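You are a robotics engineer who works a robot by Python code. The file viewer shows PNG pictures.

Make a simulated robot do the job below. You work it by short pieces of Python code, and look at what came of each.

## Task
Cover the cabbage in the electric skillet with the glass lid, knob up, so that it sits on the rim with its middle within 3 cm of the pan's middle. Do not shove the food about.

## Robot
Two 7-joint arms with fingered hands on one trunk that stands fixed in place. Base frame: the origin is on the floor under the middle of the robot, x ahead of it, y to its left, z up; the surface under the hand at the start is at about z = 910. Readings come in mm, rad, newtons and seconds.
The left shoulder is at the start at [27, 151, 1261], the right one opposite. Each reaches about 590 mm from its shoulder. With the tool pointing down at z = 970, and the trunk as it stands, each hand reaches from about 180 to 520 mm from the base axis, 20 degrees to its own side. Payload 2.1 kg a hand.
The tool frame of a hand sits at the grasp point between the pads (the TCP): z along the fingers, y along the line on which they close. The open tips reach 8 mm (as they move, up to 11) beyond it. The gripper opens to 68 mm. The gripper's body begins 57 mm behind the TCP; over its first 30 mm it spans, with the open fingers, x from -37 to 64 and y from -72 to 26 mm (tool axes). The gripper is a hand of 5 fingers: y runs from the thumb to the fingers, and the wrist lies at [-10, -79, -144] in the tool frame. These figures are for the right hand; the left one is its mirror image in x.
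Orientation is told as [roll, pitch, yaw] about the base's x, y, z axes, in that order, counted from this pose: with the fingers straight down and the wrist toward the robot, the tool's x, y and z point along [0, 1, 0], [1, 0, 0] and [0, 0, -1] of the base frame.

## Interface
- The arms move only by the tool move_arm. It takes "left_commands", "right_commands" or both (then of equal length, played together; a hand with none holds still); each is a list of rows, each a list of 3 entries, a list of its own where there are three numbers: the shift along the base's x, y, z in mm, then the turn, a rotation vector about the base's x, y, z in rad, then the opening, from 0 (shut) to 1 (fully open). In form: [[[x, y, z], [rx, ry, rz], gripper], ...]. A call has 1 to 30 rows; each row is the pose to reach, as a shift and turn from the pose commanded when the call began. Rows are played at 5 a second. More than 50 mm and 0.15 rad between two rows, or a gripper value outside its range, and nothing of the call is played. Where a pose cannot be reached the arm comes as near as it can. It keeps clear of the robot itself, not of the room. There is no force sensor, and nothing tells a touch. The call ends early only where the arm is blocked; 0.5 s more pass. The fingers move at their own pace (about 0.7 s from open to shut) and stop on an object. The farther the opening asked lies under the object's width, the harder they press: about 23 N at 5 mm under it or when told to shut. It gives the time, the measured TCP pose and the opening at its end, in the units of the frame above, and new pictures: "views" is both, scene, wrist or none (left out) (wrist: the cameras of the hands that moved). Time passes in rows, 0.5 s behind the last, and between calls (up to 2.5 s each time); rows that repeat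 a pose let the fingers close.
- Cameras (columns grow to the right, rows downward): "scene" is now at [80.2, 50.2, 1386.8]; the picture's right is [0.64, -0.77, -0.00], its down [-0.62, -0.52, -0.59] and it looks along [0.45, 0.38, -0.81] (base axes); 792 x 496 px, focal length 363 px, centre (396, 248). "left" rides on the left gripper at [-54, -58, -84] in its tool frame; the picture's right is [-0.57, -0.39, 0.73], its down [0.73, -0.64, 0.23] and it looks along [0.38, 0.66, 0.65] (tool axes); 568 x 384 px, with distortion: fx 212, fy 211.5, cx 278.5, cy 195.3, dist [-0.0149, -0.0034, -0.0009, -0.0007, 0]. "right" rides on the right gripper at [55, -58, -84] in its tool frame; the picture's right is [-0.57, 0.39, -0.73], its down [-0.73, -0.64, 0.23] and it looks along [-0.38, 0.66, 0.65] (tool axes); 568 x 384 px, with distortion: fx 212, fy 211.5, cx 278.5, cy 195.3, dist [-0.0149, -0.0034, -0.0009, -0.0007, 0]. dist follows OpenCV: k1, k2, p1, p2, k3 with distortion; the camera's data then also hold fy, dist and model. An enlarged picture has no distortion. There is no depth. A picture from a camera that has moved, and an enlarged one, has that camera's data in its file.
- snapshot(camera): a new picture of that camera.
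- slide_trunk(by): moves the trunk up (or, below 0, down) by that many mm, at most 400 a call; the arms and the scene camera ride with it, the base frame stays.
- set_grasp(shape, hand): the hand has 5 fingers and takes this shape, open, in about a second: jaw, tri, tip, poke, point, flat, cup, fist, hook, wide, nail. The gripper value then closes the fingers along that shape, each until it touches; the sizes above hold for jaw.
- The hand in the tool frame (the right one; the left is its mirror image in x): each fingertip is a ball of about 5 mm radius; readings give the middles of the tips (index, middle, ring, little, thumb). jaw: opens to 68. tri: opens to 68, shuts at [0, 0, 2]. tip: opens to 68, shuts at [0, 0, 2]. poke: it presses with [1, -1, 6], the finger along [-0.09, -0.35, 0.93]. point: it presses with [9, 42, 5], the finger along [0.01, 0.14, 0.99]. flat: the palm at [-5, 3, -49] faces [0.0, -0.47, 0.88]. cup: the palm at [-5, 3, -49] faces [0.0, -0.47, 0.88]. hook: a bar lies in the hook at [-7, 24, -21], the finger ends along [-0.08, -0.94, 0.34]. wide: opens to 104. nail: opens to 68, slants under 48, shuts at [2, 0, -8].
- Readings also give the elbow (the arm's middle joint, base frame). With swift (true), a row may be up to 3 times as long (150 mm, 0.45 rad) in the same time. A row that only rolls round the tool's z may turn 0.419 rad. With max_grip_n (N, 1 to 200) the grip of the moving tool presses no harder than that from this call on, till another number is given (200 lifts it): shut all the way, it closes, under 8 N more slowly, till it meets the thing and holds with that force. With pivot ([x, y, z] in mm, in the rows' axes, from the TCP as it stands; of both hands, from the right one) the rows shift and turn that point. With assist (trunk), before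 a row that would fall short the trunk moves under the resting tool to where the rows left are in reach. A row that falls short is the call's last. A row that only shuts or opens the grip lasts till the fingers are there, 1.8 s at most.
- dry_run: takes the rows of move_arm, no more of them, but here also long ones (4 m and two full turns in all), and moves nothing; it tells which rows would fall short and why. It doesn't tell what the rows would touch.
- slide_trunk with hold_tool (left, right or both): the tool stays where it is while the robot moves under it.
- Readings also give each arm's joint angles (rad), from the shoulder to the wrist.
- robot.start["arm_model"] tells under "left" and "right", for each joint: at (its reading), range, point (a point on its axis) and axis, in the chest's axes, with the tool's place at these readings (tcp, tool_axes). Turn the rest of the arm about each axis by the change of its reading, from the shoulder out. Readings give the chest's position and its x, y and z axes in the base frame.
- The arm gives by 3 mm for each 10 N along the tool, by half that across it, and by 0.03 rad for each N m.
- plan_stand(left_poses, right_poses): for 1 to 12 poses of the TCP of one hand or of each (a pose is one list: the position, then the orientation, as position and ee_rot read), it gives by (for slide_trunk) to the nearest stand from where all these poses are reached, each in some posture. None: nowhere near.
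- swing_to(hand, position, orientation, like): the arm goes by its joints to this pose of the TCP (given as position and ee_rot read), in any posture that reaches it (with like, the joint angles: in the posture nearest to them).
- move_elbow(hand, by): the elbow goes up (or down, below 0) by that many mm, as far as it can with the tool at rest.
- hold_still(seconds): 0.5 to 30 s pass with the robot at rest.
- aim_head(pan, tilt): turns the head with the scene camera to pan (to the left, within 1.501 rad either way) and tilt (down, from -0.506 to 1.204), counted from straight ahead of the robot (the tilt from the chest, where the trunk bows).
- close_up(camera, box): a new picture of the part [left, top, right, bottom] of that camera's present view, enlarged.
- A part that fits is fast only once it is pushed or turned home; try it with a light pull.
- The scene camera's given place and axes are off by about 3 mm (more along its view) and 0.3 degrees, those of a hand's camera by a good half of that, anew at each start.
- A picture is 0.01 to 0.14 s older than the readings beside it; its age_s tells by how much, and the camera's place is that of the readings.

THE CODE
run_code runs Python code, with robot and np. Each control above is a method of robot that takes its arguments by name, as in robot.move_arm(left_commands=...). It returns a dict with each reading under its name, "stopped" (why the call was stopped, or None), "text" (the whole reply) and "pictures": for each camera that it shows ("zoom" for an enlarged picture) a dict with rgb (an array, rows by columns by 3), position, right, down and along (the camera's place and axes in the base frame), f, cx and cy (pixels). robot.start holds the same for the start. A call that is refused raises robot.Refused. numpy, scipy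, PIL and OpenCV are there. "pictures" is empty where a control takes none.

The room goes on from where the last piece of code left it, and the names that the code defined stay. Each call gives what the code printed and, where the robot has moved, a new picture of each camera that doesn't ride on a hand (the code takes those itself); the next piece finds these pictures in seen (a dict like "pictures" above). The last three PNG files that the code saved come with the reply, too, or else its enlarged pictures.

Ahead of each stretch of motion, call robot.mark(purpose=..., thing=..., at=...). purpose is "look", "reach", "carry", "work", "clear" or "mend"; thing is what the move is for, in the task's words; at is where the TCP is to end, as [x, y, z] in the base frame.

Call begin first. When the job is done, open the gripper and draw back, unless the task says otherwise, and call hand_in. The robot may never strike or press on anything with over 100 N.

Request:
begin()

```text
The code runs in /workdir/runs/start0.
clock: 0.0
left_position: [224.0, 333.1, 1296.8]
left_ee_rot: [0.001, 0.002, 0.0]
left_opening: 67.6
left_shape: jaw
left_fingertips: [[-4.3, 38.0, 1.7], [7.5, 38.4, 3.5], [17.4, 39.0, 0.1], [28.1, 37.6, -11.4], [0.0, -39.3, 0.8]]
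left_joint angles: [1.309, 1.744, -0.398, 1.904, 1.782, -1.747, 0.265]
left_elbow: [7.2, 368.1, 1290.1]
right_position: [297.8, 38.8, 1262.7]
right_ee_rot: [-0.003, 0.001, -0.001]
right_opening: 67.9
right_shape: jaw
right_fingertips: [[3.7, 37.7, 2.3], [-7.9, 39.3, 3.8], [-18.4, 38.7, 0.1], [-28.3, 37.2, -11.6], [-0.1, -39.1, 0.6]]
right_joint angles: [2.19, 0.227, -1.494, 1.831, -1.611, 1.648, -1.541]
right_elbow: [210.0, -174.0, 1383.9]
trunk travel left (down, up): [-500.0, 404.0]
chest position: [11.1, 3.8, 1262.0]
chest axes: [[0.9994, -0.0001, -0.0354], [0.0, 1.0, -0.0021], [0.0354, 0.0021, 0.9994]]
head pan, tilt: [0.698, 0.937]
at 0 s; pictures: scene
```

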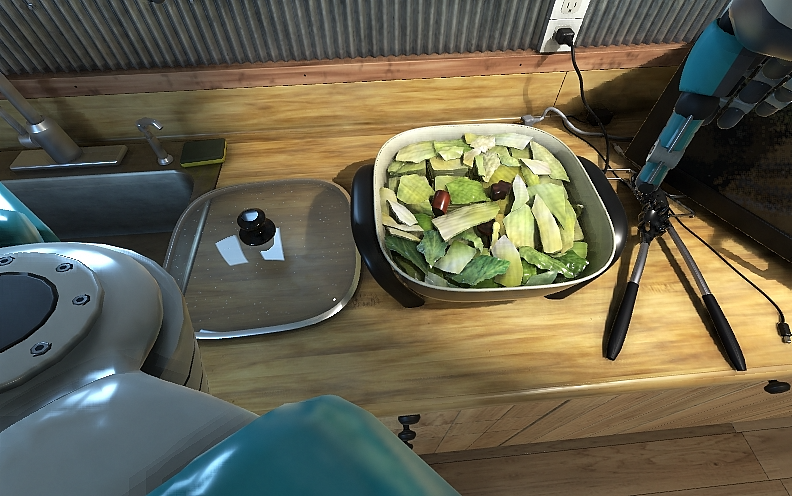

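```python
print(robot.start.keys())
print(robot.start['text'] if 'text' in robot.start else '')
from PIL import Image
import cv2
s=robot.snapshot(camera='scene')
P0=s['pictures']['scene']
print({k:v for k,v in P0.items() if k!='rgb'})
z1=robot.close_up(camera='scene',box=[150,160,390,350])['pictures']['zoom']
z2=robot.close_up(camera='scene',box=[335,105,645,320])['pictures']['zoom']
print({k:v for k,v in z1.items() if k!='rgb'}, z1['rgb'].shape)
print({k:v for k,v in z2.items() if k!='rgb'}, z2['rgb'].shape)
Image.fromarray(z1['rgb']).save('z1.png');Image.fromarray(z2['rgb']).save('z2.png')
L0=robot.snapshot(camera='left')['pictures']['left']
R0=robot.snapshot(camera='right')['pictures']['right']
Image.fromarray(np.hstack([L0['rgb'],R0['rgb']])).save('h.png')
print({k:v for k,v in L0.items() if k!='rgb'})
print({k:v for k,v in R0.items() if k!='rgb'})
print(robot.start['arm_model'])
```

```text
dict_keys(['stopped', 'text', 'clock', 'left_position', 'left_ee_rot', 'left_opening', 'left_shape', 'left_fingertips', 'left_joint angles', 'left_elbow', 'right_position', 'right_ee_rot', 'right_opening', 'right_shape', 'right_fingertips', 'right_joint angles', 'right_elbow', 'trunk travel left (down, up)', 'chest position', 'chest axes', 'head pan, tilt', 'pictures', 'arm_model'])
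clock: 0.0
left_position: [224.0, 333.1, 1296.8]
left_ee_rot: [0.001, 0.002, 0.0]
left_opening: 67.6
left_shape: jaw
left_fingertips: [[-4.3, 38.0, 1.7], [7.5, 38.4, 3.5], [17.4, 39.0, 0.1], [28.1, 37.6, -11.4], [0.0, -39.3, 0.8]]
left_joint angles: [1.309, 1.744, -0.398, 1.904, 1.782, -1.747, 0.265]
left_elbow: [7.2, 368.1, 1290.1]
right_position: [297.8, 38.8, 1262.7]
right_ee_rot: [-0.003, 0.001, -0.001]
right_opening: 67.9
right_shape: jaw
right_fingertips: [[3.7, 37.7, 2.3], [-7.9, 39.3, 3.8], [-18.4, 38.7, 0.1], [-28.3, 37.2, -11.6], [-0.1, -39.1, 0.6]]
right_joint angles: [2.19, 0.227, -1.494, 1.831, -1.611, 1.648, -1.541]
right_elbow: [210.0, -174.0, 1383.9]
trunk travel left (down, up): [-500.0, 404.0]
chest position: [11.1, 3.8, 1262.0]
chest axes: [[0.9994, -0.0001, -0.0354], [0.0, 1.0, -0.0021], [0.0354, 0.0021, 0.9994]]
head pan, tilt: [0.698, 0.937]
{'position': array([  80.2,   50.2, 1386.8]), 'right': array([ 6.435e-01, -7.655e-01, -2.000e-04]), 'down': array([-0.6185, -0.5197, -0.5894]), 'along': array([ 0.4511,  0.3793, -0.8079]), 'f': 362.7, 'cx': 396.0, 'cy': 248.0, 'age_s': 0.097}
{'position': array([  80.2,   50.2, 1386.8]), 'right': array([ 6.435e-01, -7.655e-01, -2.000e-04]), 'down': array([-0.6185, -0.5197, -0.5894]), 'along': array([ 0.4511,  0.3793, -0.8079]), 'f': 946.8, 'cx': 724.9, 'cy': 229.7, 'age_s': 0.097} (496, 792, 3)
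{'position': array([  80.2,   50.2, 1386.8]), 'right': array([ 6.435e-01, -7.655e-01, -2.000e-04]), 'down': array([-0.6185, -0.5197, -0.5894]), 'along': array([ 0.4511,  0.3793, -0.8079]), 'f': 836.7, 'cx': 179.1, 'cy': 329.9, 'age_s': 0.097} (496, 792, 3)
{'position': array([ 164.7,  278.5, 1382.4]), 'right': array([-0.3887, -0.5659, -0.7271]), 'down': array([-0.6399,  0.7336, -0.2288]), 'along': array([ 0.6629,  0.3763, -0.6473]), 'f': 212.0, 'cx': 278.5, 'cy': 195.3, 'fy': 211.5, 'dist': array([-0.0149, -0.0034, -0.0009, -0.0007,  0.    ]), 'model': 'radial', 'age_s': 0.094}
{'position': array([ 240.6,   94.3, 1345. ]), 'right': array([ 0.3877, -0.5662,  0.7274]), 'down': array([-0.6421, -0.7321, -0.2276]), 'along': array([ 0.6613, -0.3789, -0.6473]), 'f': 212.0, 'cx': 278.5, 'cy': 195.3, 'fy': 211.5, 'dist': array([-0.0149, -0.0034, -0.0009, -0.0007,  0.    ]), 'model': 'radial', 'age_s': 0.095}
{'left': {'at': [1.30882, 1.74411, -0.39828, 1.90433, 1.78268, -1.74673, 0.26512], 'range': [[-1.15192, 2.96706], [-0.40143, 2.56563], [-2.56563, 2.56563], [0.03491, 2.51327], [-2.86234, 2.86234], [-2.00713, 2.00713], [-3.00197, 3.00197]], 'point': [[16.5, 89.0, 0.3], [16.5, 148.2, 0.5], [5.6, 212.7, 3.5], [-4.6, 365.0, 30.7], [36.9, 372.3, 85.8], [122.8, 336.5, 186.4], [157.5, 336.7, 143.7]], 'axis': [[0.0001, -1.0, -0.0021], [0.2564, -0.002, 0.9666], [0.1668, -0.9849, -0.0463], [0.7781, 0.1603, -0.6073], [-0.6268, 0.2608, -0.7342], [-0.2035, -0.9644, -0.1689], [-0.6309, -0.0028, 0.7759]], 'slides': [False, False, False, False, False, False, False], 'tcp': [207.3, 327.1, 45.6], 'tool_axes': [[0.0002, 1.0, 0.0037], [0.9993, -0.0004, 0.0369], [0.0369, 0.0037, -0.9993]]}, 'right': {'at': [2.19039, 0.22672, -1.49418, 1.83033, -1.61164, 1.64672, -1.5413], 'range': [[-1.15192, 2.96706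], [-0.40143, 2.56563], [-2.56563, 2.56563], [0.03491, 2.51327], [-2.86234, 2.86234], [-2.00713, 2.00713], [-3.00197, 3.00197]], 'point': [[16.5, -94.3, 0.0], [16.5, -153.5, -0.2], [68.4, -168.3, 37.0], [192.9, -178.2, 128.7], [208.7, -113.1, 146.7], [199.0, 23.5, 152.5], [233.7, 23.6, 109.9]], 'axis': [[0.0001, -1.0, -0.0021], [0.583, 0.0017, -0.8125], [0.7917, -0.2259, 0.5676], [-0.5952, -0.0763, 0.7999], [-0.0703, 0.9966, 0.0427], [-0.7755, -0.0277, -0.6308], [0.631, 0.0016, -0.7758]], 'slides': [False, False, False, False, False, False, False], 'tcp': [283.5, 33.7, 11.7], 'tool_axes': [[0.0004, 1.0, 0.0024], [0.9993, -0.0005, 0.037], [0.037, 0.0024, -0.9993]]}}
at 0 s; pictures: z1.png, z2.png, h.png
```

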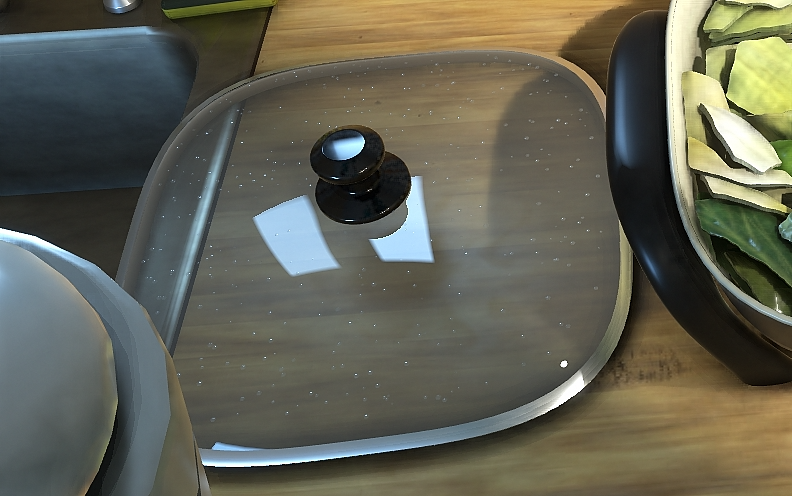

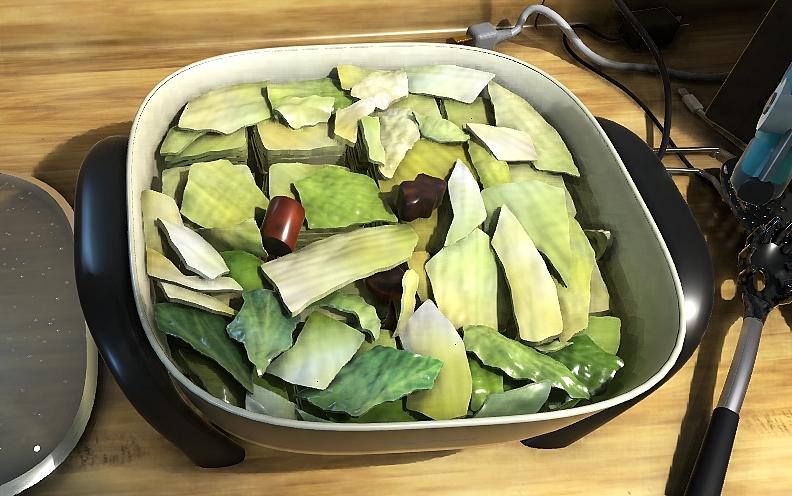

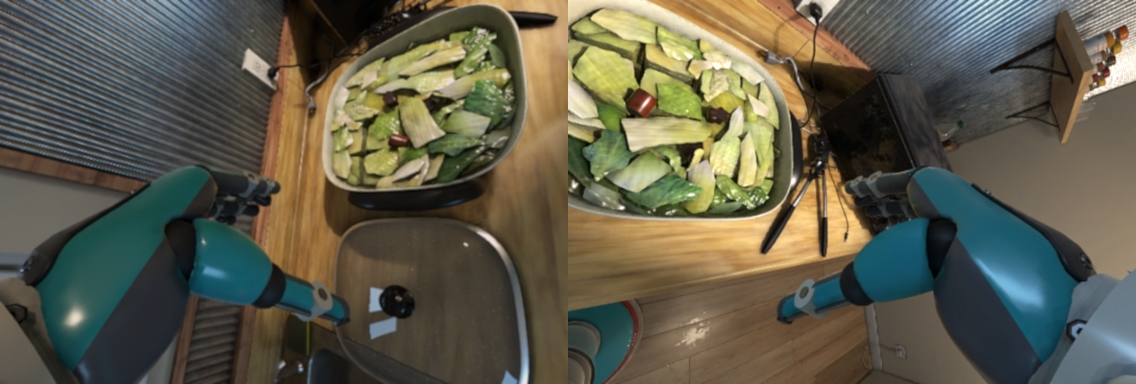

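```python
def cu(cam,box):
    return robot.close_up(camera=cam,box=box)['pictures']['zoom']
def info(p): return {k:(v if k!='rgb' else v.shape) for k,v in p.items()}
zk=cu('scene',[215,190,305,262])
zl=cu('left',[320,200,560,384])
zp=cu('left',[300,0,568,220])
for n,p in (('zk',zk),('zl',zl),('zp',zp)):
    print(n,info(p)); Image.fromarray(p['rgb']).save(n+'.png')
```

```text
zk {'position': array([  80.2,   50.2, 1386.8]), 'right': array([ 6.435e-01, -7.655e-01, -2.000e-04]), 'down': array([-0.6185, -0.5197, -0.5894]), 'along': array([ 0.4511,  0.3793, -0.8079]), 'f': 2498.4, 'cx': 1332.9, 'cy': 399.6, 'age_s': 0.097, 'rgb': (496, 792, 3)}
zl {'position': array([ 164.7,  278.5, 1382.4]), 'right': array([-0.3887, -0.5659, -0.7271]), 'down': array([-0.6399,  0.7336, -0.2288]), 'along': array([ 0.6629,  0.3763, -0.6473]), 'f': 402.6, 'cx': -40.7, 'cy': -9.0, 'age_s': 0.094, 'rgb': (383, 568, 3)}
zp {'position': array([ 164.7,  278.5, 1382.4]), 'right': array([-0.3887, -0.5659, -0.7271]), 'down': array([-0.6399,  0.7336, -0.2288]), 'along': array([ 0.6629,  0.3763, -0.6473]), 'f': 339.0, 'cx': 55.4, 'cy': 340.6, 'age_s': 0.094, 'rgb': (383, 568, 3)}
at 0 s; pictures: zk.png, zl.png, zp.png
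```

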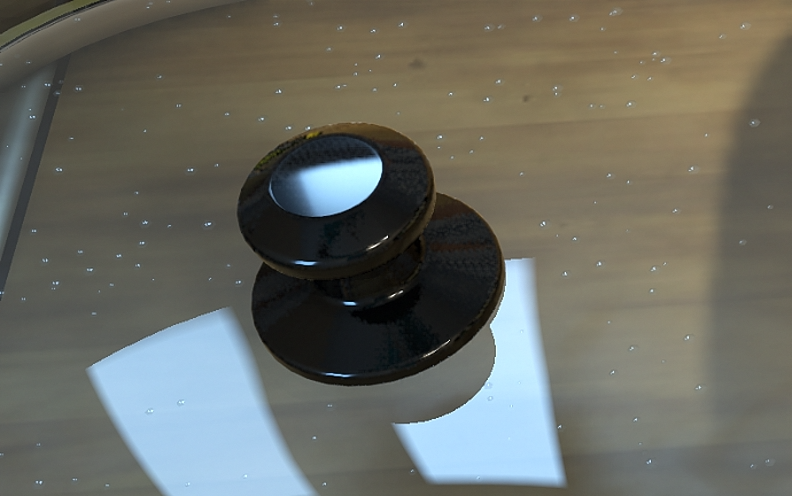

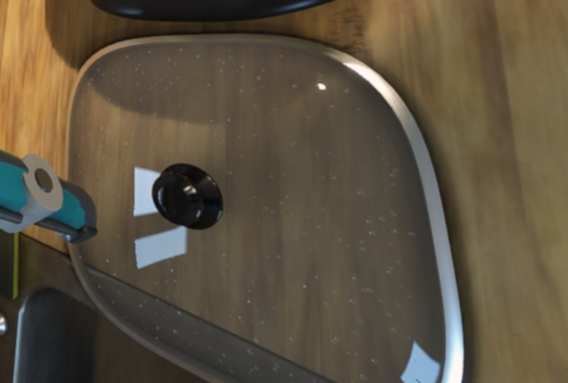

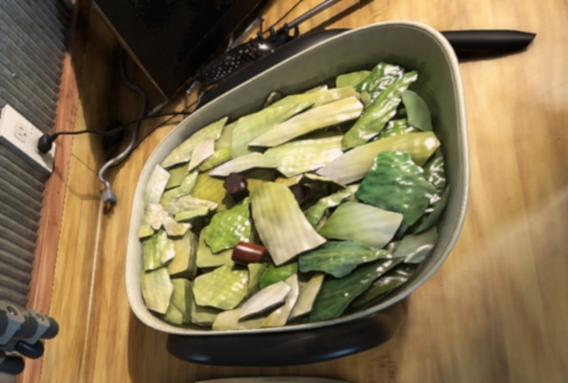

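```python
def ray(p,u,v):
    if 'dist' in p:
        K=np.array([[p['f'],0,p['cx']],[0,p['fy'],p['cy']],[0,0,1]])
        x,y=cv2.undistortPoints(np.array([[[u,v]]],float),K,np.array(p['dist']))[0,0]
    else:
        x=(u-p['cx'])/p['f'];y=(v-p['cy'])/p['f']
    d=p['along']+x*p['right']+y*p['down'];return d/np.linalg.norm(d)
def onz(p,u,v,z):
    d=ray(p,u,v);return p['position']+d*(z-p['position'][2])/d[2]
def proj(p,X):
    X=np.atleast_2d(X)-p['position']
    x=X@p['right']/(X@p['along']);y=X@p['down']/(X@p['along'])
    if 'dist' in p:
        k1,k2,p1,p2,k3=p['dist'];r2=x*x+y*y;g=1+k1*r2+k2*r2*r2
        x,y=x*g+2*p1*x*y+p2*(r2+2*x*x),y*g+p1*(r2+2*y*y)+2*p2*x*y
    return np.c_[x*p['f']+p['cx'],y*p.get('fy',p['f'])+p['cy']]
def tri(obs):
    A=np.zeros((3,3));b=np.zeros(3)
    for p,u,v in obs:
        d=ray(p,u,v);M=np.eye(3)-np.outer(d,d);A+=M;b+=M@p['position']
    X=np.linalg.solve(A,b)
    return X,[np.round(proj(p,X)[0]-[u,v],1) for p,u,v in obs]
zk2=cu('left',[368,275,428,325])
zr=cu('right',[0,0,290,240])
for n,p in (('zk2',zk2),('zr',zr)):
    print(n,info(p)); Image.fromarray(p['rgb']).save(n+'.png')
print(tri([(zk,326,176),(zl,172,193)]))
```

```text
zk2 {'position': array([ 164.7,  278.5, 1382.4]), 'right': array([-0.3887, -0.5659, -0.7271]), 'down': array([-0.6399,  0.7336, -0.2288]), 'along': array([ 0.6629,  0.3763, -0.6473]), 'f': 1557.7, 'cx': -607.3, 'cy': -591.3, 'age_s': 0.094, 'rgb': (383, 568, 3)}
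zr {'position': array([ 240.6,   94.3, 1345. ]), 'right': array([ 0.3877, -0.5662,  0.7274]), 'down': array([-0.6421, -0.7321, -0.2276]), 'along': array([ 0.6613, -0.3789, -0.6473]), 'f': 315.9, 'cx': 477.4, 'cy': 312.8, 'age_s': 0.095, 'rgb': (383, 568, 3)}
(array([209.18199572, 428.78149162, 996.97632596]), [array([ 7.4, -2.5]), array([0.8, 1.9])])
at 0 s; pictures: zk2.png, zr.png
```

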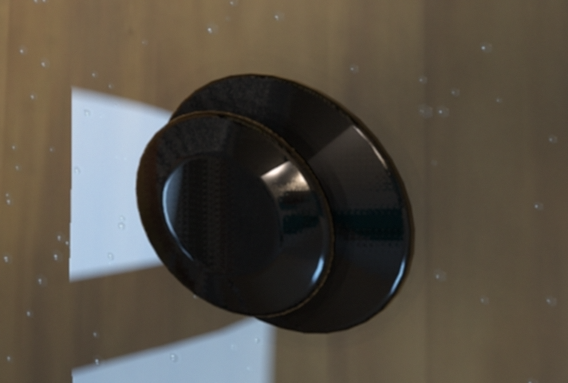

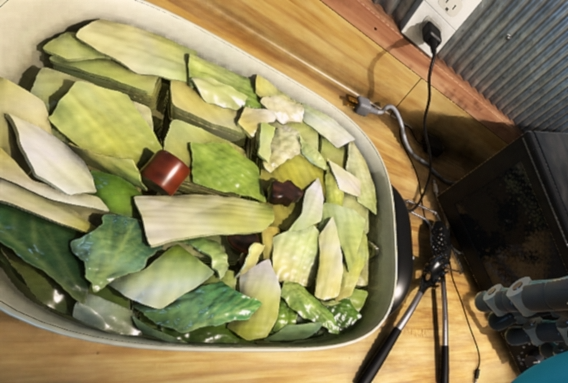

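```python
from scipy.optimize import least_squares
def se(q,N=720):
    cx,cy,z,a,b,n,th=q[:7]
    t=np.linspace(0,2*np.pi,N,endpoint=False)
    r=(np.abs(np.cos(t)/a)**n+np.abs(np.sin(t)/b)**n)**(-1/n)
    x=r*np.cos(t);y=r*np.sin(t)
    return np.c_[cx+x*np.cos(th)-y*np.sin(th),cy+x*np.sin(th)+y*np.cos(th),np.full(N,z)]
def res_se(q,obs):
    cx,cy,z,a,b,n,th=q[:7];out=[]
    for p,pts in obs:
        for u,v in pts:
            X=onz(p,u,v,z);dx,dy=X[0]-cx,X[1]-cy
            x=dx*np.cos(th)+dy*np.sin(th);y=-dx*np.sin(th)+dy*np.cos(th)
            k=(abs(x/a)**n+abs(y/b)**n)**(1/n)
            out.append(np.hypot(x,y)*(1-1/k))
    return np.array(out)
pan_obs=[(z2,[(128,150),(127,200),(131,280),(142,320),(165,365),(250,415),(330,428),(400,428),(500,423),(570,414),(630,395),(670,362),(686,320),(680,280),(655,220),(620,155),(590,108),(550,75),(500,54),(450,45),(400,42),(330,44),(270,48),(220,56),(170,77),(140,107)]),
(zp,[(400,20),(440,32),(457,60),(466,120),(469,180),(462,225),(440,265),(400,297),(350,317),(290,331),(220,336),(165,332),(137,318),(126,285),(128,230),(137,180),(160,142),(200,110),(260,75),(330,38),(370,24)]),
(zr,[(160,10),(240,52),(310,93),(360,128),(385,165),(396,220),(396,280),(385,320),(350,342),(280,349),(200,349),(100,342),(40,325)])]
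fp=least_squares(res_se,[380,150,1020,150,150,4,-0.8],args=(pan_obs,),loss='soft_l1')
print(np.round(fp.x,3),np.round(res_se(fp.x,pan_obs),1))
lid_obs=[(z1,[(120,275),(140,200),(165,145),(200,105),(250,77),(330,60),(420,51),(490,48),(550,55),(590,77),(632,260),(630,310),(612,358),(575,398),(520,425),(450,443),(350,459),(260,466),(205,466)]),
(zl,[(67,140),(70,100),(85,62),(120,41),(180,34),(250,33),(310,40),(360,60),(400,95),(428,150),(447,220),(460,290),(465,350),(70,255),(90,300),(130,337),(190,370)])]
fl=least_squares(res_se,[210,430,915,150,150,4,-0.8],args=(lid_obs,),loss='soft_l1')
print(np.round(fl.x,3),np.round(res_se(fl.x,lid_obs),1))
def ov(p,curves,S=1.5):
    im=cv2.resize(p['rgb'],None,fx=S,fy=S,interpolation=cv2.INTER_CUBIC).copy()
    for C in curves:
        for u,v in proj(p,C):
            if abs(u)<5000 and abs(v)<5000: cv2.circle(im,(int(round((u+.5)*S-.5)),int(round((v+.5)*S-.5))),1,(255,0,255),-1)
    return im
Image.fromarray(ov(z2,[se(fp.x,120)])).save('a.png')
Image.fromarray(ov(z1,[se(fl.x,120)])).save('b.png')
Image.fromarray(np.vstack([np.hstack([ov(zp,[se(fp.x,120)]),ov(zr,[se(fp.x,120)])]),np.hstack([ov(zl,[se(fl.x,120)]),ov(L0,[se(fl.x,120)])[:574]])])).save('c.png')
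```

```text
[ 428.963  185.292 1031.44   152.376  152.855    3.237   -2.377] [ -1.6  -1.3  -0.3  -0.8   0.5  -0.8  -0.3  -0.    0.4   0.   -0.5  -0.7
   1.    1.1   1.6   2.1   4.    2.6   1.    0.4   1.4   1.4   0.8  -0.1
  -1.7  -1.1   0.4   1.6   1.3   0.6   0.4   0.9   1.5   1.    0.1   2.7
   3.    1.1   2.1  -0.6   0.9   1.8  -0.7  -3.5  -3.2  -1.1  -0.2  -7.1
  -8.4 -10.   -4.2  -1.6  -0.2  -2.6   0.4  -0.9  -1.7  -1.6  -0.5  -1.4]
[ 2.06838e+02  4.31206e+02  9.23066e+02  1.50664e+02  1.50325e+02
  3.43100e+00 -7.40000e-01] [-2.8 -1.2 -1.1 -0.2  1.1  0.5  0.7 -0.3 -0.4 -0.5  0.4  1.4  1.   0.5
 -0.7 -0.6  0.6 -0.7 -0.9 -2.  -1.1 -0.2 -0.4  0.3  0.  -0.4 -0.8 -0.4
 -0.4  0.9  1.4  0.9  1.2  3.3  2.3  0.3]
at 0 s; pictures: a.png, b.png, c.png
```

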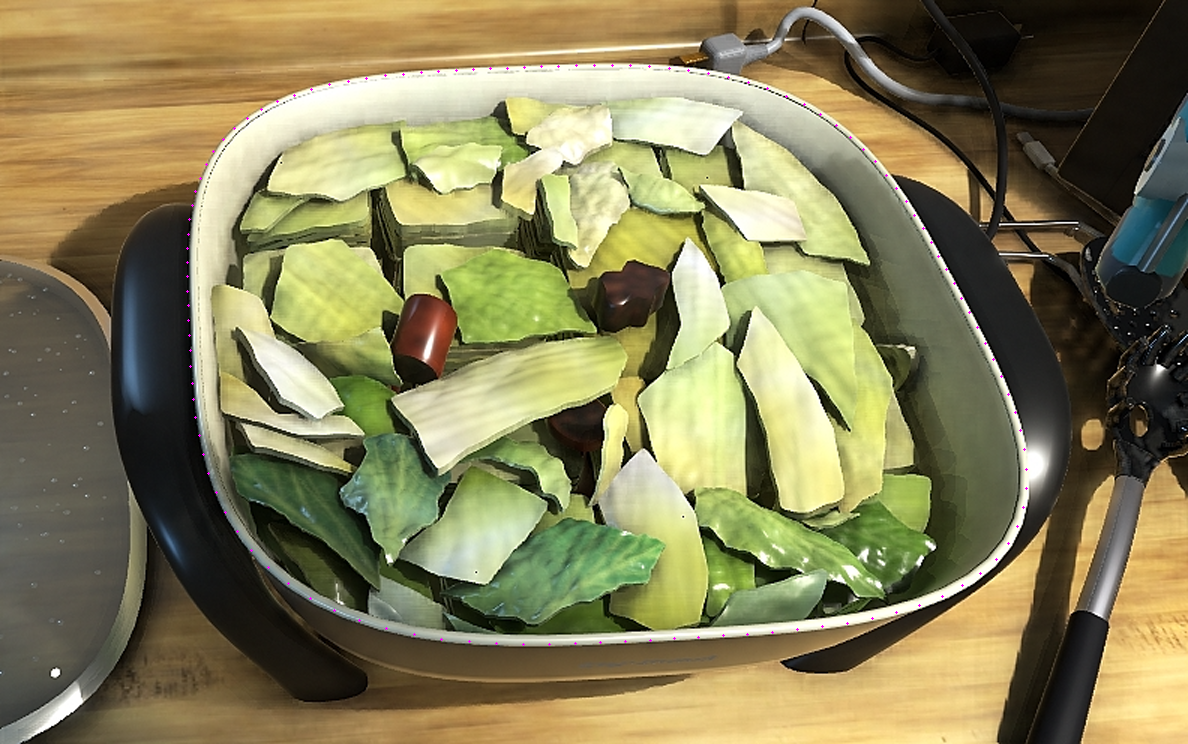

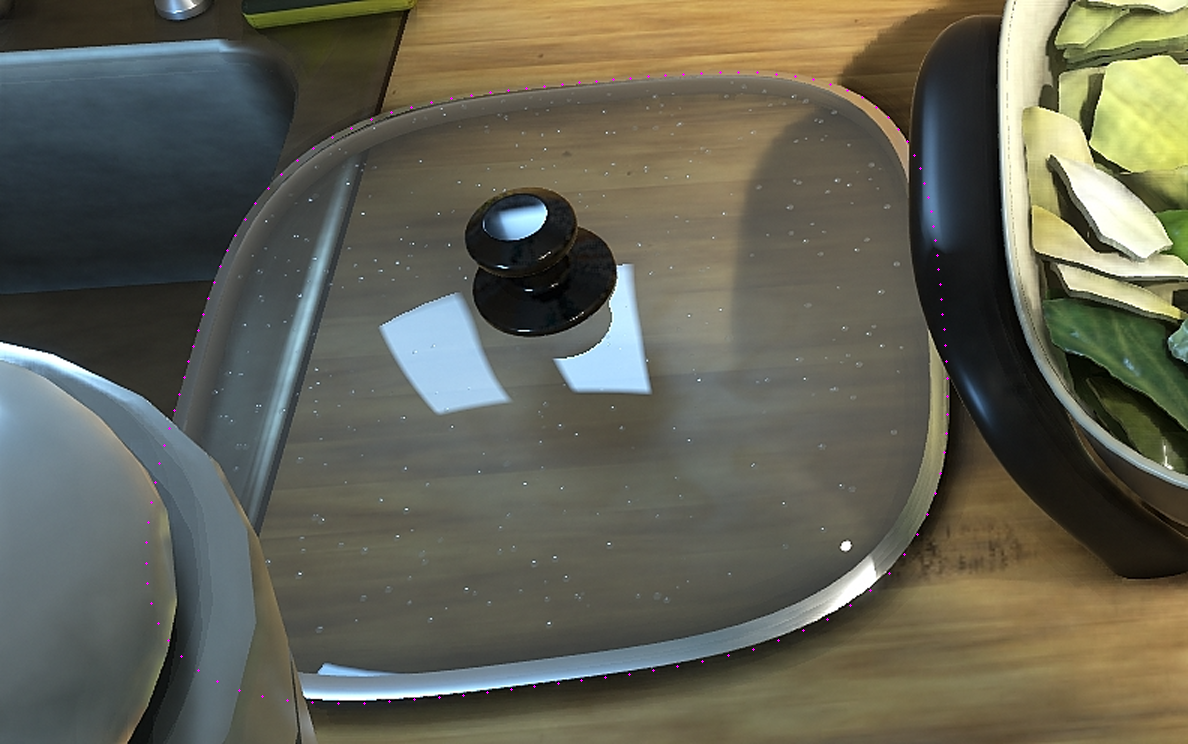

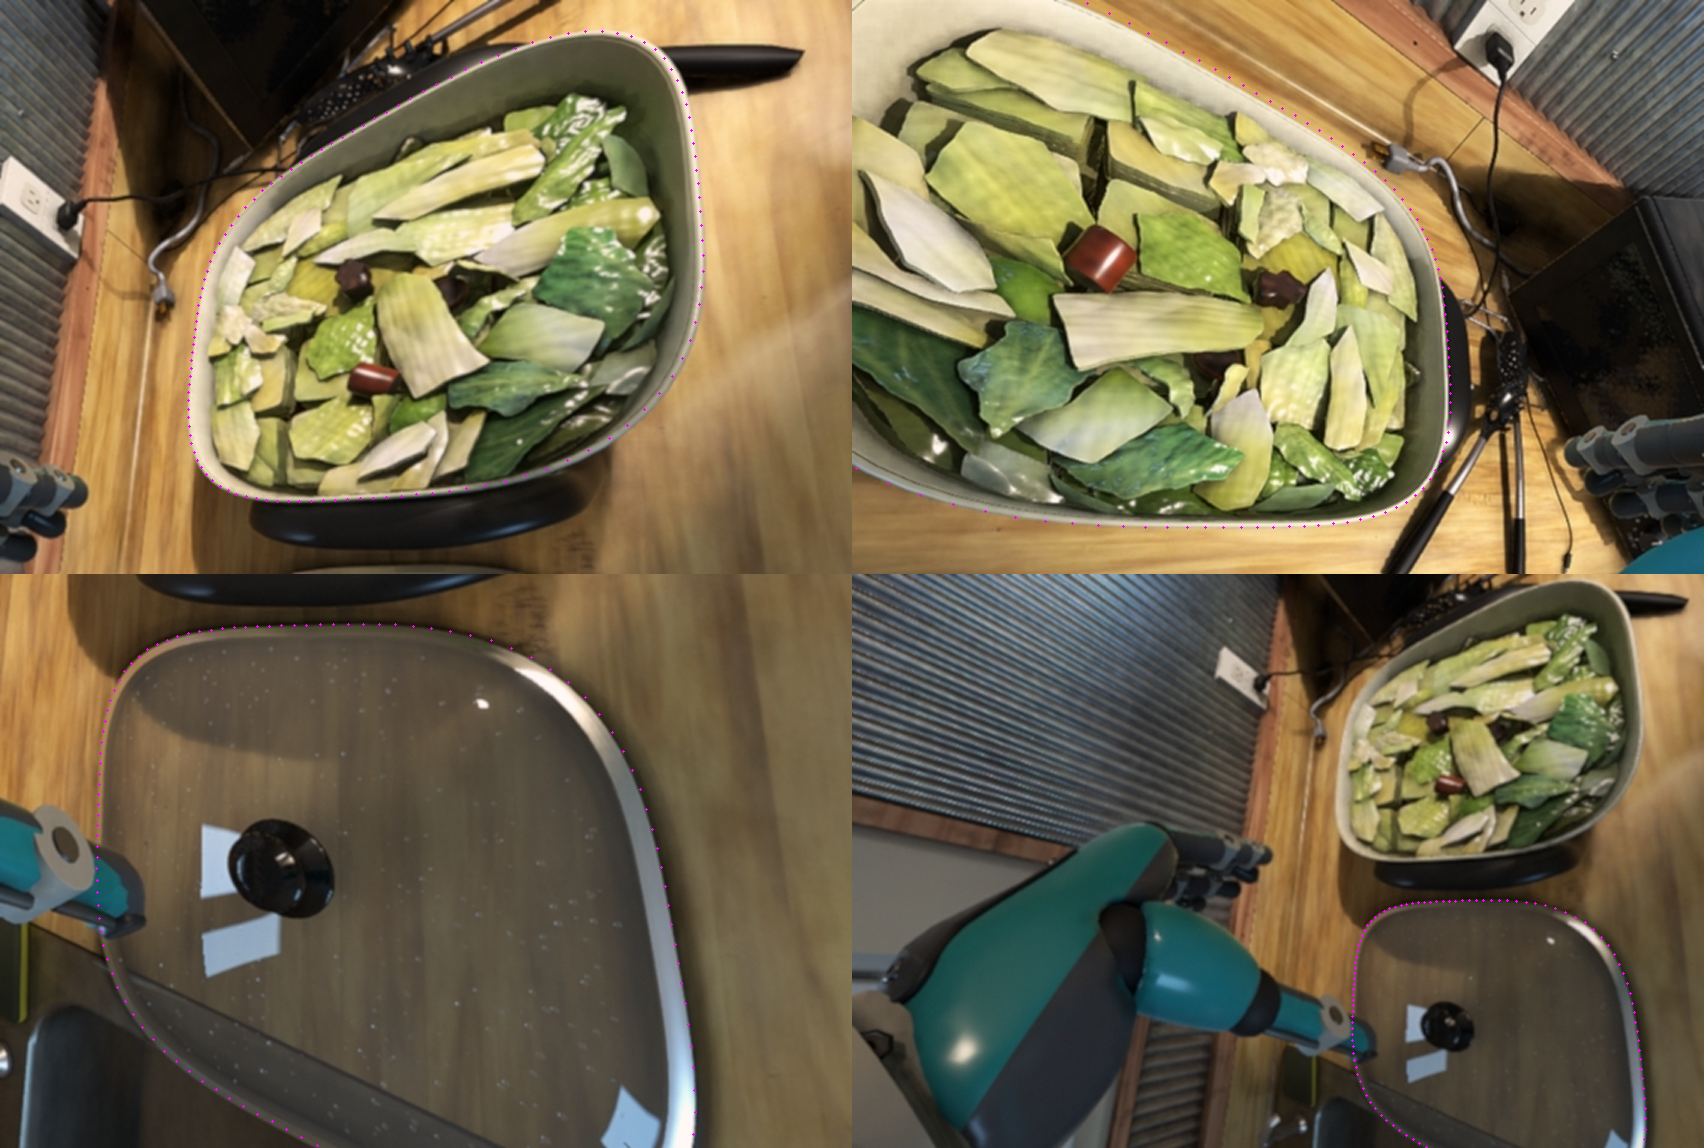

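```python
def res_c(q,obs):
    return np.array([np.hypot(*(onz(p,u,v,q[2])[:2]-q[:2]))-q[3] for p,pts in obs for u,v in pts])
cap=[(zk,[(237,210),(245,180),(275,148),(320,128),(360,123),(400,133),(425,160),(436,195),(425,228),(395,257),(350,275),(310,279),(270,268),(245,243)]),
(zk2,[(137,185),(145,148),(170,122),(205,111),(250,119),(290,146),(320,190),(334,240),(325,283),(300,308),(260,318),(215,305),(175,273),(148,230)])]
base=[(zk,[(252,300),(262,265),(437,193),(470,207),(495,235),(506,272),(495,315),(460,352),(410,377),(355,386),(300,375),(265,345)]),
(zk2,[(175,110),(200,87),(245,74),(300,85),(350,115),(390,165),(412,220),(408,275),(380,315),(320,333),(270,323)])]
for o in (cap,base):
    f=least_squares(res_c,[209,429,990,20],args=(o,));print(np.round(f.x,1),np.round(f.fun,1))
    for oo in o:
        g=least_squares(lambda w:res_c(np.array([w[0],w[1],f.x[2],w[2]]),[oo]),[209,429,20]);print('   ',np.round(g.x,1))
top=[(zk,[(269,186),(285,152),(310,139),(345,135),(372,145),(383,167),(370,196),(345,212),(315,217),(285,209)])]
for z in (990,994,998,1002):
    g=least_squares(lambda w:res_c(np.array([w[0],w[1],z,w[2]]),top),[209,429,20]);print(z,np.round(g.x,1))
for nm,f,obs in (('pan',fp,pan_obs),('lid',fl,lid_obs)):
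    for oo in obs:
        g=least_squares(lambda w:res_se(np.array([w[0],w[1],f.x[2],w[2],w[2],w[3],w[4]]),[oo]),[f.x[0],f.x[1],150,3.4,f.x[6]]);print(nm,np.round(g.x,3),np.round(np.std(g.fun),2))
# rectified views
def rect(p,c,z,half=200,S=2,th=-0.8):
    g=(np.arange(2*half*S)-half*S)/S
    U,V=np.meshgrid(g,g)
    ex=np.array([np.cos(th),np.sin(th)]);ey=np.array([-np.sin(th),np.cos(th)])
    XY=np.array(c)[None,None]+U[...,None]*ex-V[...,None]*ey
    uv=proj(p,np.c_[XY.reshape(-1,2),np.full(U.size,z)]).reshape(*U.shape,2).astype(np.float32)
    return cv2.remap(p['rgb'],uv[...,0],uv[...,1],cv2.INTER_CUBIC)
Image.fromarray(np.hstack([rect(p,fp.x[:2],1031) for p in (z2,zp)])).save('a.png')
Image.fromarray(np.hstack([rect(p,fl.x[:2],923) for p in (z1,L0)])).save('b.png')
```

```text
[207.6 431.7 987.5  20.6] [-0.9  0.2  1.1  1.3  1.4  0.9 -0.3  0.7  1.5  1.7  1.   0.4 -0.5 -1.3
 -0.7 -0.8 -1.2 -1.2 -1.  -0.9 -1.  -0.3  0.2  0.3  0.5  0.1 -0.4 -0.8]
    [208.3 431.4  21.2]
    [206.9 432.   20.1]
[208.  432.8 957.   27.2] [-0.6  0.3  1.3  1.   0.4  0.8  1.4  1.1  0.3 -0.4 -1.  -1.4 -1.1 -1.2
 -1.2 -1.3 -0.8 -0.6  0.4  0.8  0.9  0.5  0.3]
    [208.9 432.6  27.5]
    [206.9 433.   26.9]
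990 [210.2 436.3  11.7]
994 [208.9 432.4  11.6]
998 [207.6 428.5  11.5]
1002 [206.3 424.6  11.3]
pan [430.305 184.597 153.223   3.172  -2.387] 0.77
pan [427.717 186.336 152.73    3.289  -2.369] 1.02
pan [428.577 180.88  147.471   3.517  -2.386] 1.04
lid [207.691 430.794 150.165   3.46   -0.739] 0.74
lid [205.762 431.699 150.569   3.511  -0.737] 1.02
at 0 s; pictures: a.png, b.png
```

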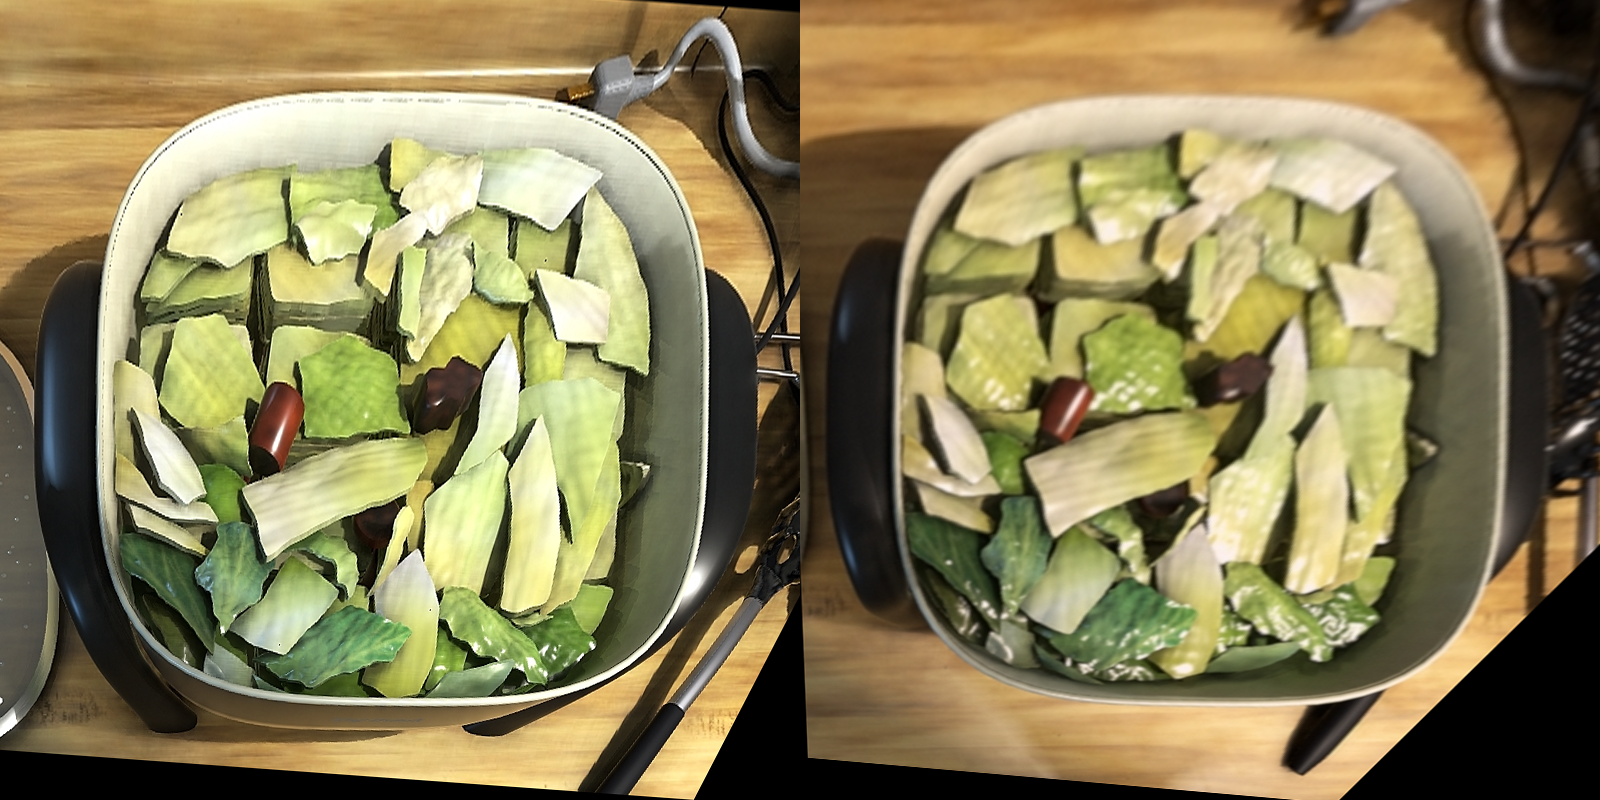

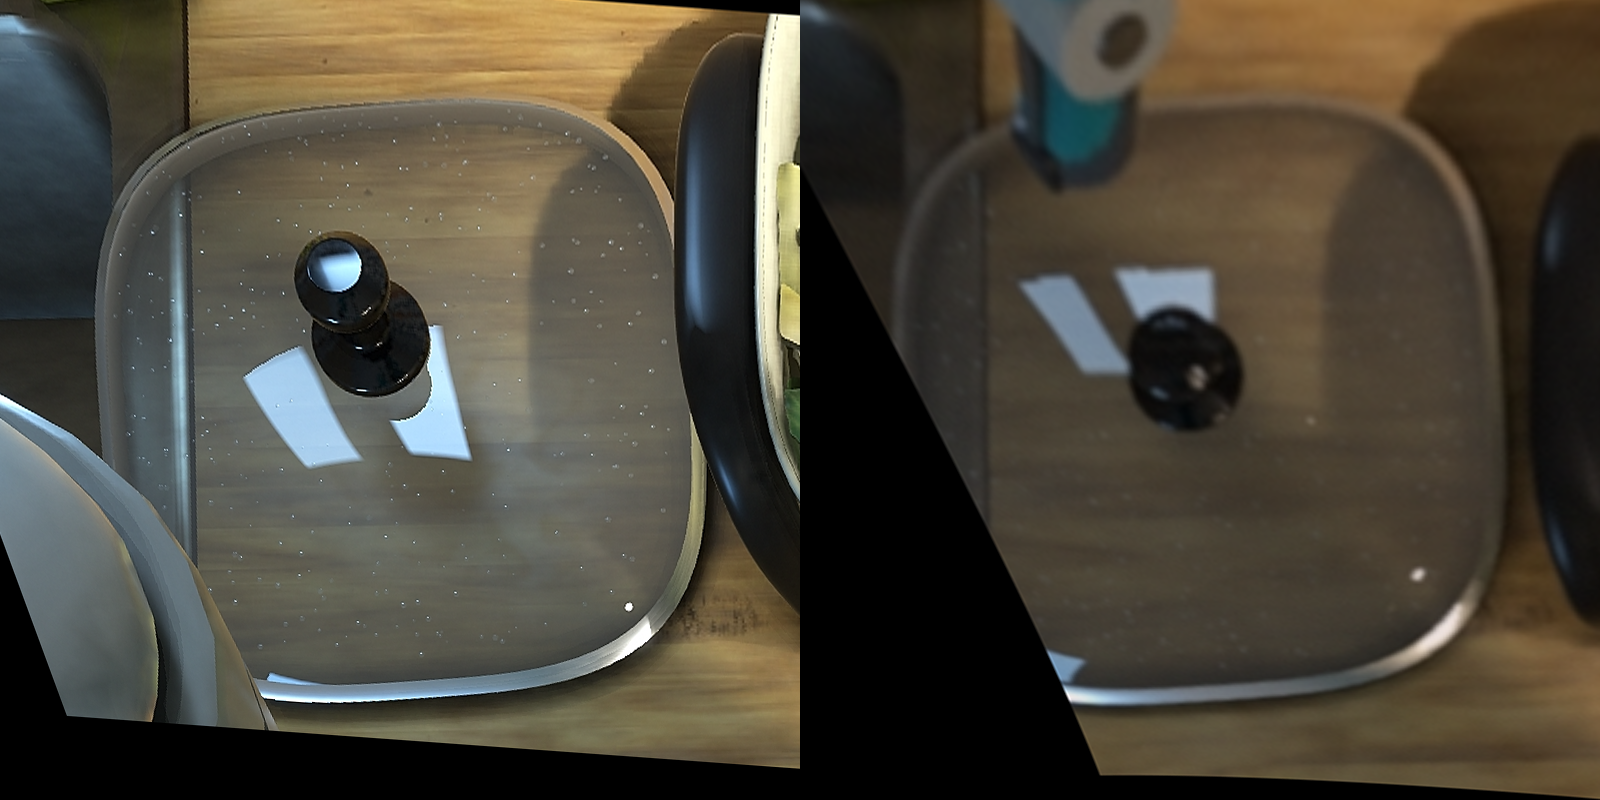

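```python
from scipy.spatial.transform import Rotation as Rot
ex=np.array([np.cos(-.8),np.sin(-.8),0]);ey=np.array([-np.sin(-.8),np.cos(-.8),0])
K=np.array([207.6,431.8,978.]);PC=np.array([429.,185.4,1031.])
for nm,uv in dict(faucet=(62,158),soap=(165,162),sponge=(205,160),back=(300,137),front=(400,395)).items():
    X=onz(P0,*uv,912);print(nm,np.round(X),round((X-K)@ex),round((X-K)@ey))
cur=np.array(robot.start['left_position'])
for yaw in (0.2,0.5,0.8):
    W=[(K+[0,0,70],yaw),(K,yaw),(K-22*ex+[0,0,40],yaw),(K-22*ex+[0,0,160],yaw),(np.r_[PC[:2],1135],yaw-.066),(np.r_[PC[:2],1085],yaw-.066),(np.r_[PC[:2],1180],yaw-.066)]
    r=robot.dry_run(left_commands=[[list(map(float,p-cur)),[0,0,y],1] for p,y in W])
    print(yaw,r['text'])
```

```text
faucet [ 89. 921. 912.] -434 256
soap [214. 754. 912.] -227 229
sponge [268. 699. 912.] -150 229
back [436. 611. 912.] 31 289
front [174. 123. 912.] 198 -239
0.2 every row is in reach
left fingertips at the last pose, as now bent (base frame): [[465.0, 185.0, 1179.0], [464.0, 196.0, 1178.0], [463.0, 206.0, 1181.0], [460.0, 216.0, 1193.0], [388.0, 178.0, 1180.0]]
0.5 every row is in reach
left fingertips at the last pose, as now bent (base frame): [[463.0, 196.0, 1179.0], [459.0, 206.0, 1178.0], [455.0, 216.0, 1181.0], [448.0, 224.0, 1193.0], [391.0, 167.0, 1180.0]]
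0.8 every row is in reach
left fingertips at the last pose, as now bent (base frame): [[458.0, 206.0, 1179.0], [451.0, 215.0, 1178.0], [444.0, 223.0, 1181.0], [435.0, 229.0, 1193.0], [398.0, 157.0, 1180.0]]
at 0 s; pictures: scene
```

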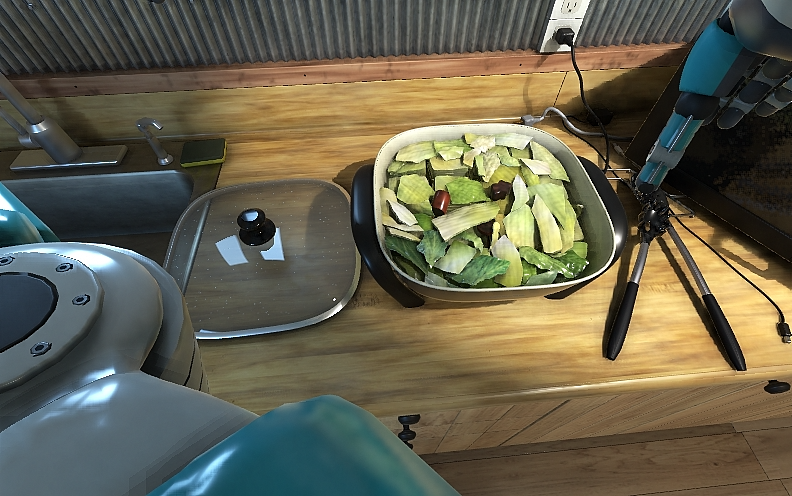

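```python
cmdp=np.array(robot.start['left_position'],float);cmdR=Rot.identity()
def play(rows,**kw):
    """rows: absolute (pos, Rotation from the down pose, grip)"""
    global cmdp,cmdR
    c=[[list(map(float,p-cmdp)),list(map(float,(R*cmdR.inv()).as_rotvec())),float(g)] for p,R,g in rows]
    r=robot.move_arm(left_commands=c,**kw)
    if not r['stopped']: cmdp=np.array(rows[-1][0],float);cmdR=rows[-1][1]
    print(r['text']);return r
def Rz(a): return Rot.from_rotvec([0,0,a])
def ease(n): 
    t=np.arange(1,n+1)/n;return t*t*(3-2*t)
YAW=0.4
xt=np.array([-np.sin(YAW),np.cos(YAW),0]);yt=np.array([np.cos(YAW),np.sin(YAW),0])
G=K-3.5*xt
A=G+[0,0,50]
p0=cmdp.copy();c1=np.array([A[0],A[1],A[2]+120])
rows=[((1-s)**2*p0+2*s*(1-s)*c1+s*s*A,Rz(YAW*s),1) for s in ease(10)]
print(np.round(np.linalg.norm(np.diff([p0]+[r[0] for r in rows],axis=0),axis=1)))
robot.mark(purpose='reach',thing='glass lid knob',at=list(map(float,G)))
r=play(rows,views='wrist')
L1=r['pictures']['left']
circ=lambda c,z,R,N=40:np.c_[c[0]+R*np.cos(np.linspace(0,2*np.pi,N)),c[1]+R*np.sin(np.linspace(0,2*np.pi,N)),np.full(N,z)]
Image.fromarray(ov(L1,[circ(K,987.5,20.3),circ(K,957,27),se(fl.x,120)],2)).save('a.png')
uv=proj(L1,[K[0],K[1],975])[0];print(uv)
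zk3=cu('left',[int(uv[0]-80),int(uv[1]-60),int(uv[0]+80),int(uv[1]+60)])
Image.fromarray(zk3['rgb']).save('b.png')
```

```text
[10. 26. 37. 43. 44. 41. 36. 28. 19.  7.]
clock: 3.1
left_position: [205.8, 425.9, 1029.2]
left_ee_rot: [0.0, -0.002, 0.398]
left_opening: 67.5
left_shape: jaw
left_fingertips: [[-4.3, 38.0, 1.7], [7.5, 38.4, 3.5], [17.4, 39.0, 0.1], [27.9, 36.7, -12.9], [0.0, -39.3, 0.8]]
left_joint angles: [1.386, 2.023, -1.866, 1.908, 1.11, -0.475, 0.578]
left_elbow: [-45.7, 355.9, 1271.8]
right_position: [297.7, 38.9, 1262.7]
right_ee_rot: [-0.005, 0.001, -0.001]
right_opening: 67.9
right_shape: jaw
right_fingertips: [[3.7, 37.7, 2.3], [-7.9, 39.3, 3.8], [-18.4, 38.7, 0.1], [-28.3, 37.2, -11.6], [-0.1, -39.1, 0.6]]
right_joint angles: [2.185, 0.227, -1.499, 1.834, -1.616, 1.644, -1.539]
right_elbow: [209.6, -173.7, 1386.0]
left joints allow a turn about the tool's z of: [0.0, -2.793]
trunk travel left (down, up): [-500.0, 404.0]
chest position: [9.8, 2.8, 1264.3]
chest axes: [[0.9994, -0.0001, -0.0345], [0.0, 1.0, -0.0022], [0.0345, 0.0022, 0.9994]]
head pan, tilt: [0.7, 0.937]
[340.04862084 244.08609501]
at 3 s; pictures: scene, a.png, b.png
```

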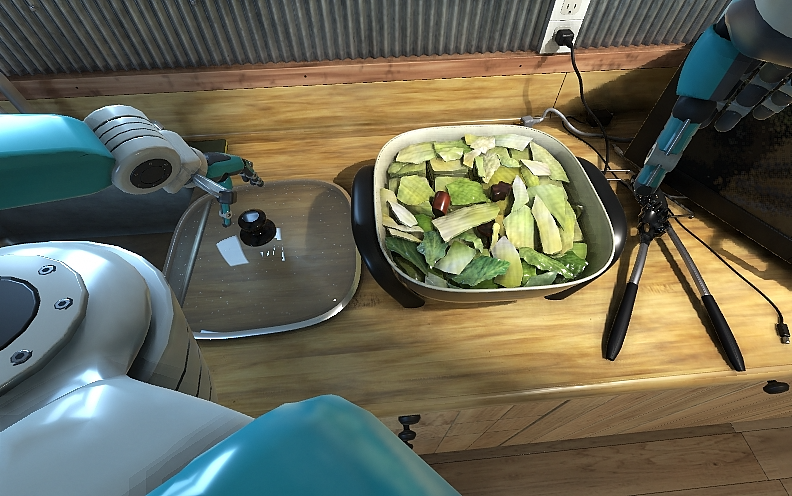

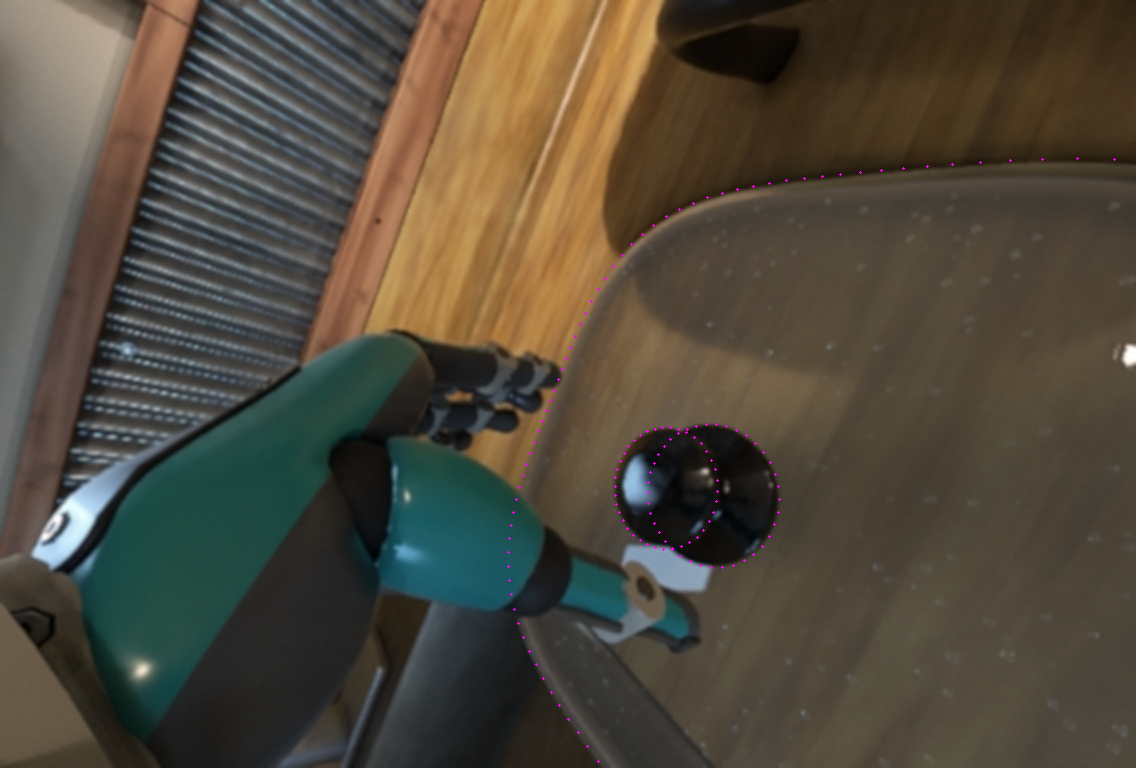

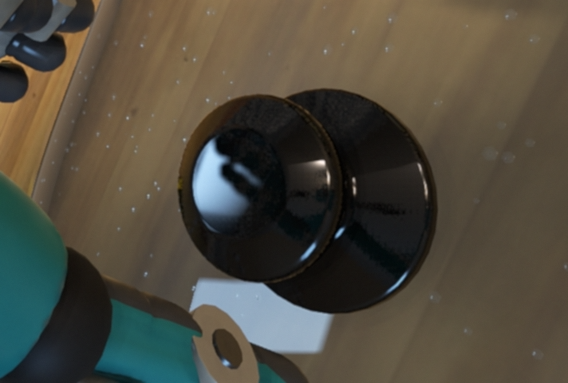

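```python
cap3=(zk3,[(179,180),(188,140),(212,110),(255,95),(295,104),(325,135),(342,185),(336,230),(310,267),(268,282),(225,272),(192,237)])
base3=(zk3,[(295,93),(330,89),(375,101),(413,135),(436,190),(432,245),(405,288),(365,310),(330,313),(290,300)])
for o in (cap+[cap3],[cap[1],cap3],base+[base3],[base[1],base3]):
    f=least_squares(res_c,[209,429,990,20],args=(o,));print(np.round(f.x,1),np.round(f.fun.std(),2))
lid3=(L1,[(u/2-.25,v/2-.25) for u,v in [(1120,163),(1040,163),(950,166),(850,174),(760,186),(700,202),(650,231),(615,272),(590,318),(545,420),(528,480),(530,650),(560,705),(600,760)]])
f=least_squares(res_se,fl.x,args=([lid_obs[1],lid3],),loss='soft_l1');print(np.round(f.x,3),np.round(f.fun,1))
f=least_squares(res_se,fl.x,args=(lid_obs+[lid3],),loss='soft_l1');print(np.round(f.x,3),np.round(f.fun,1))
zs=cu('scene',[170,140,330,260]);Image.fromarray(zs['rgb']).save('a.png')
print(info(zs),info(L1))
```

```text
[207.6 431.8 987.2  20.5] 0.83
[207.2 431.8 987.3  20.1] 0.4
[207.8 432.4 957.3  27.2] 0.82
[207.  431.9 958.3  26.8] 0.52
[ 2.06245e+02  4.32471e+02  9.18711e+02  1.53308e+02  1.51109e+02
  3.43700e+00 -7.44000e-01] [-0.5  0.5  0.6 -0.8 -0.4 -0.5 -1.  -1.3 -0.9 -0.7  0.7  1.3  0.7  1.7
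  2.7  0.8 -1.5  0.3  0.1  0.8  1.1  0.6  0.6  0.4 -1.6 -2.9  0.9 -3.8
 -0.2  0.  -1.3]
[ 2.06887e+02  4.31988e+02  9.21088e+02  1.51349e+02  1.50286e+02
  3.45500e+00 -7.41000e-01] [-2.7 -1.  -0.7  0.7  2.5  2.2  2.4  1.3  0.7 -0.2  0.1  0.9  0.4 -0.1
 -1.2 -1.   0.4 -1.  -1.2 -1.3 -0.5  0.1 -0.3  0.4  0.2 -0.2 -0.5  0.
  0.2  1.6  2.1  1.5  1.5  3.3  2.1  0.1 -0.1 -0.4  0.4  0.7  0.1 -0.3
 -1.3 -3.9 -5.3 -1.1 -5.7 -0.3  0.4 -0.8]
{'position': array([  79.5,   50.4, 1388.9]), 'right': array([ 6.434e-01, -7.655e-01,  2.000e-04]), 'down': array([-0.6183, -0.5198, -0.5895]), 'along': array([ 0.4514,  0.3792, -0.8077]), 'f': 1499.0, 'cx': 999.5, 'cy': 446.4, 'age_s': 0.071, 'rgb': (496, 792, 3)} {'position': array([ 173.4,  354.3, 1113.7]), 'right': array([-0.1342, -0.6719, -0.7284]), 'down': array([-0.8745,  0.426 , -0.2318]), 'along': array([ 0.4661,  0.6059, -0.6447]), 'f': 212.0, 'cx': 278.5, 'cy': 195.3, 'fy': 211.5, 'dist': array([-0.0149, -0.0034, -0.0009, -0.0007,  0.    ]), 'model': 'radial', 'age_s': 0.068, 'rgb': (384, 568, 3)}
at 3 s; pictures: a.png
```

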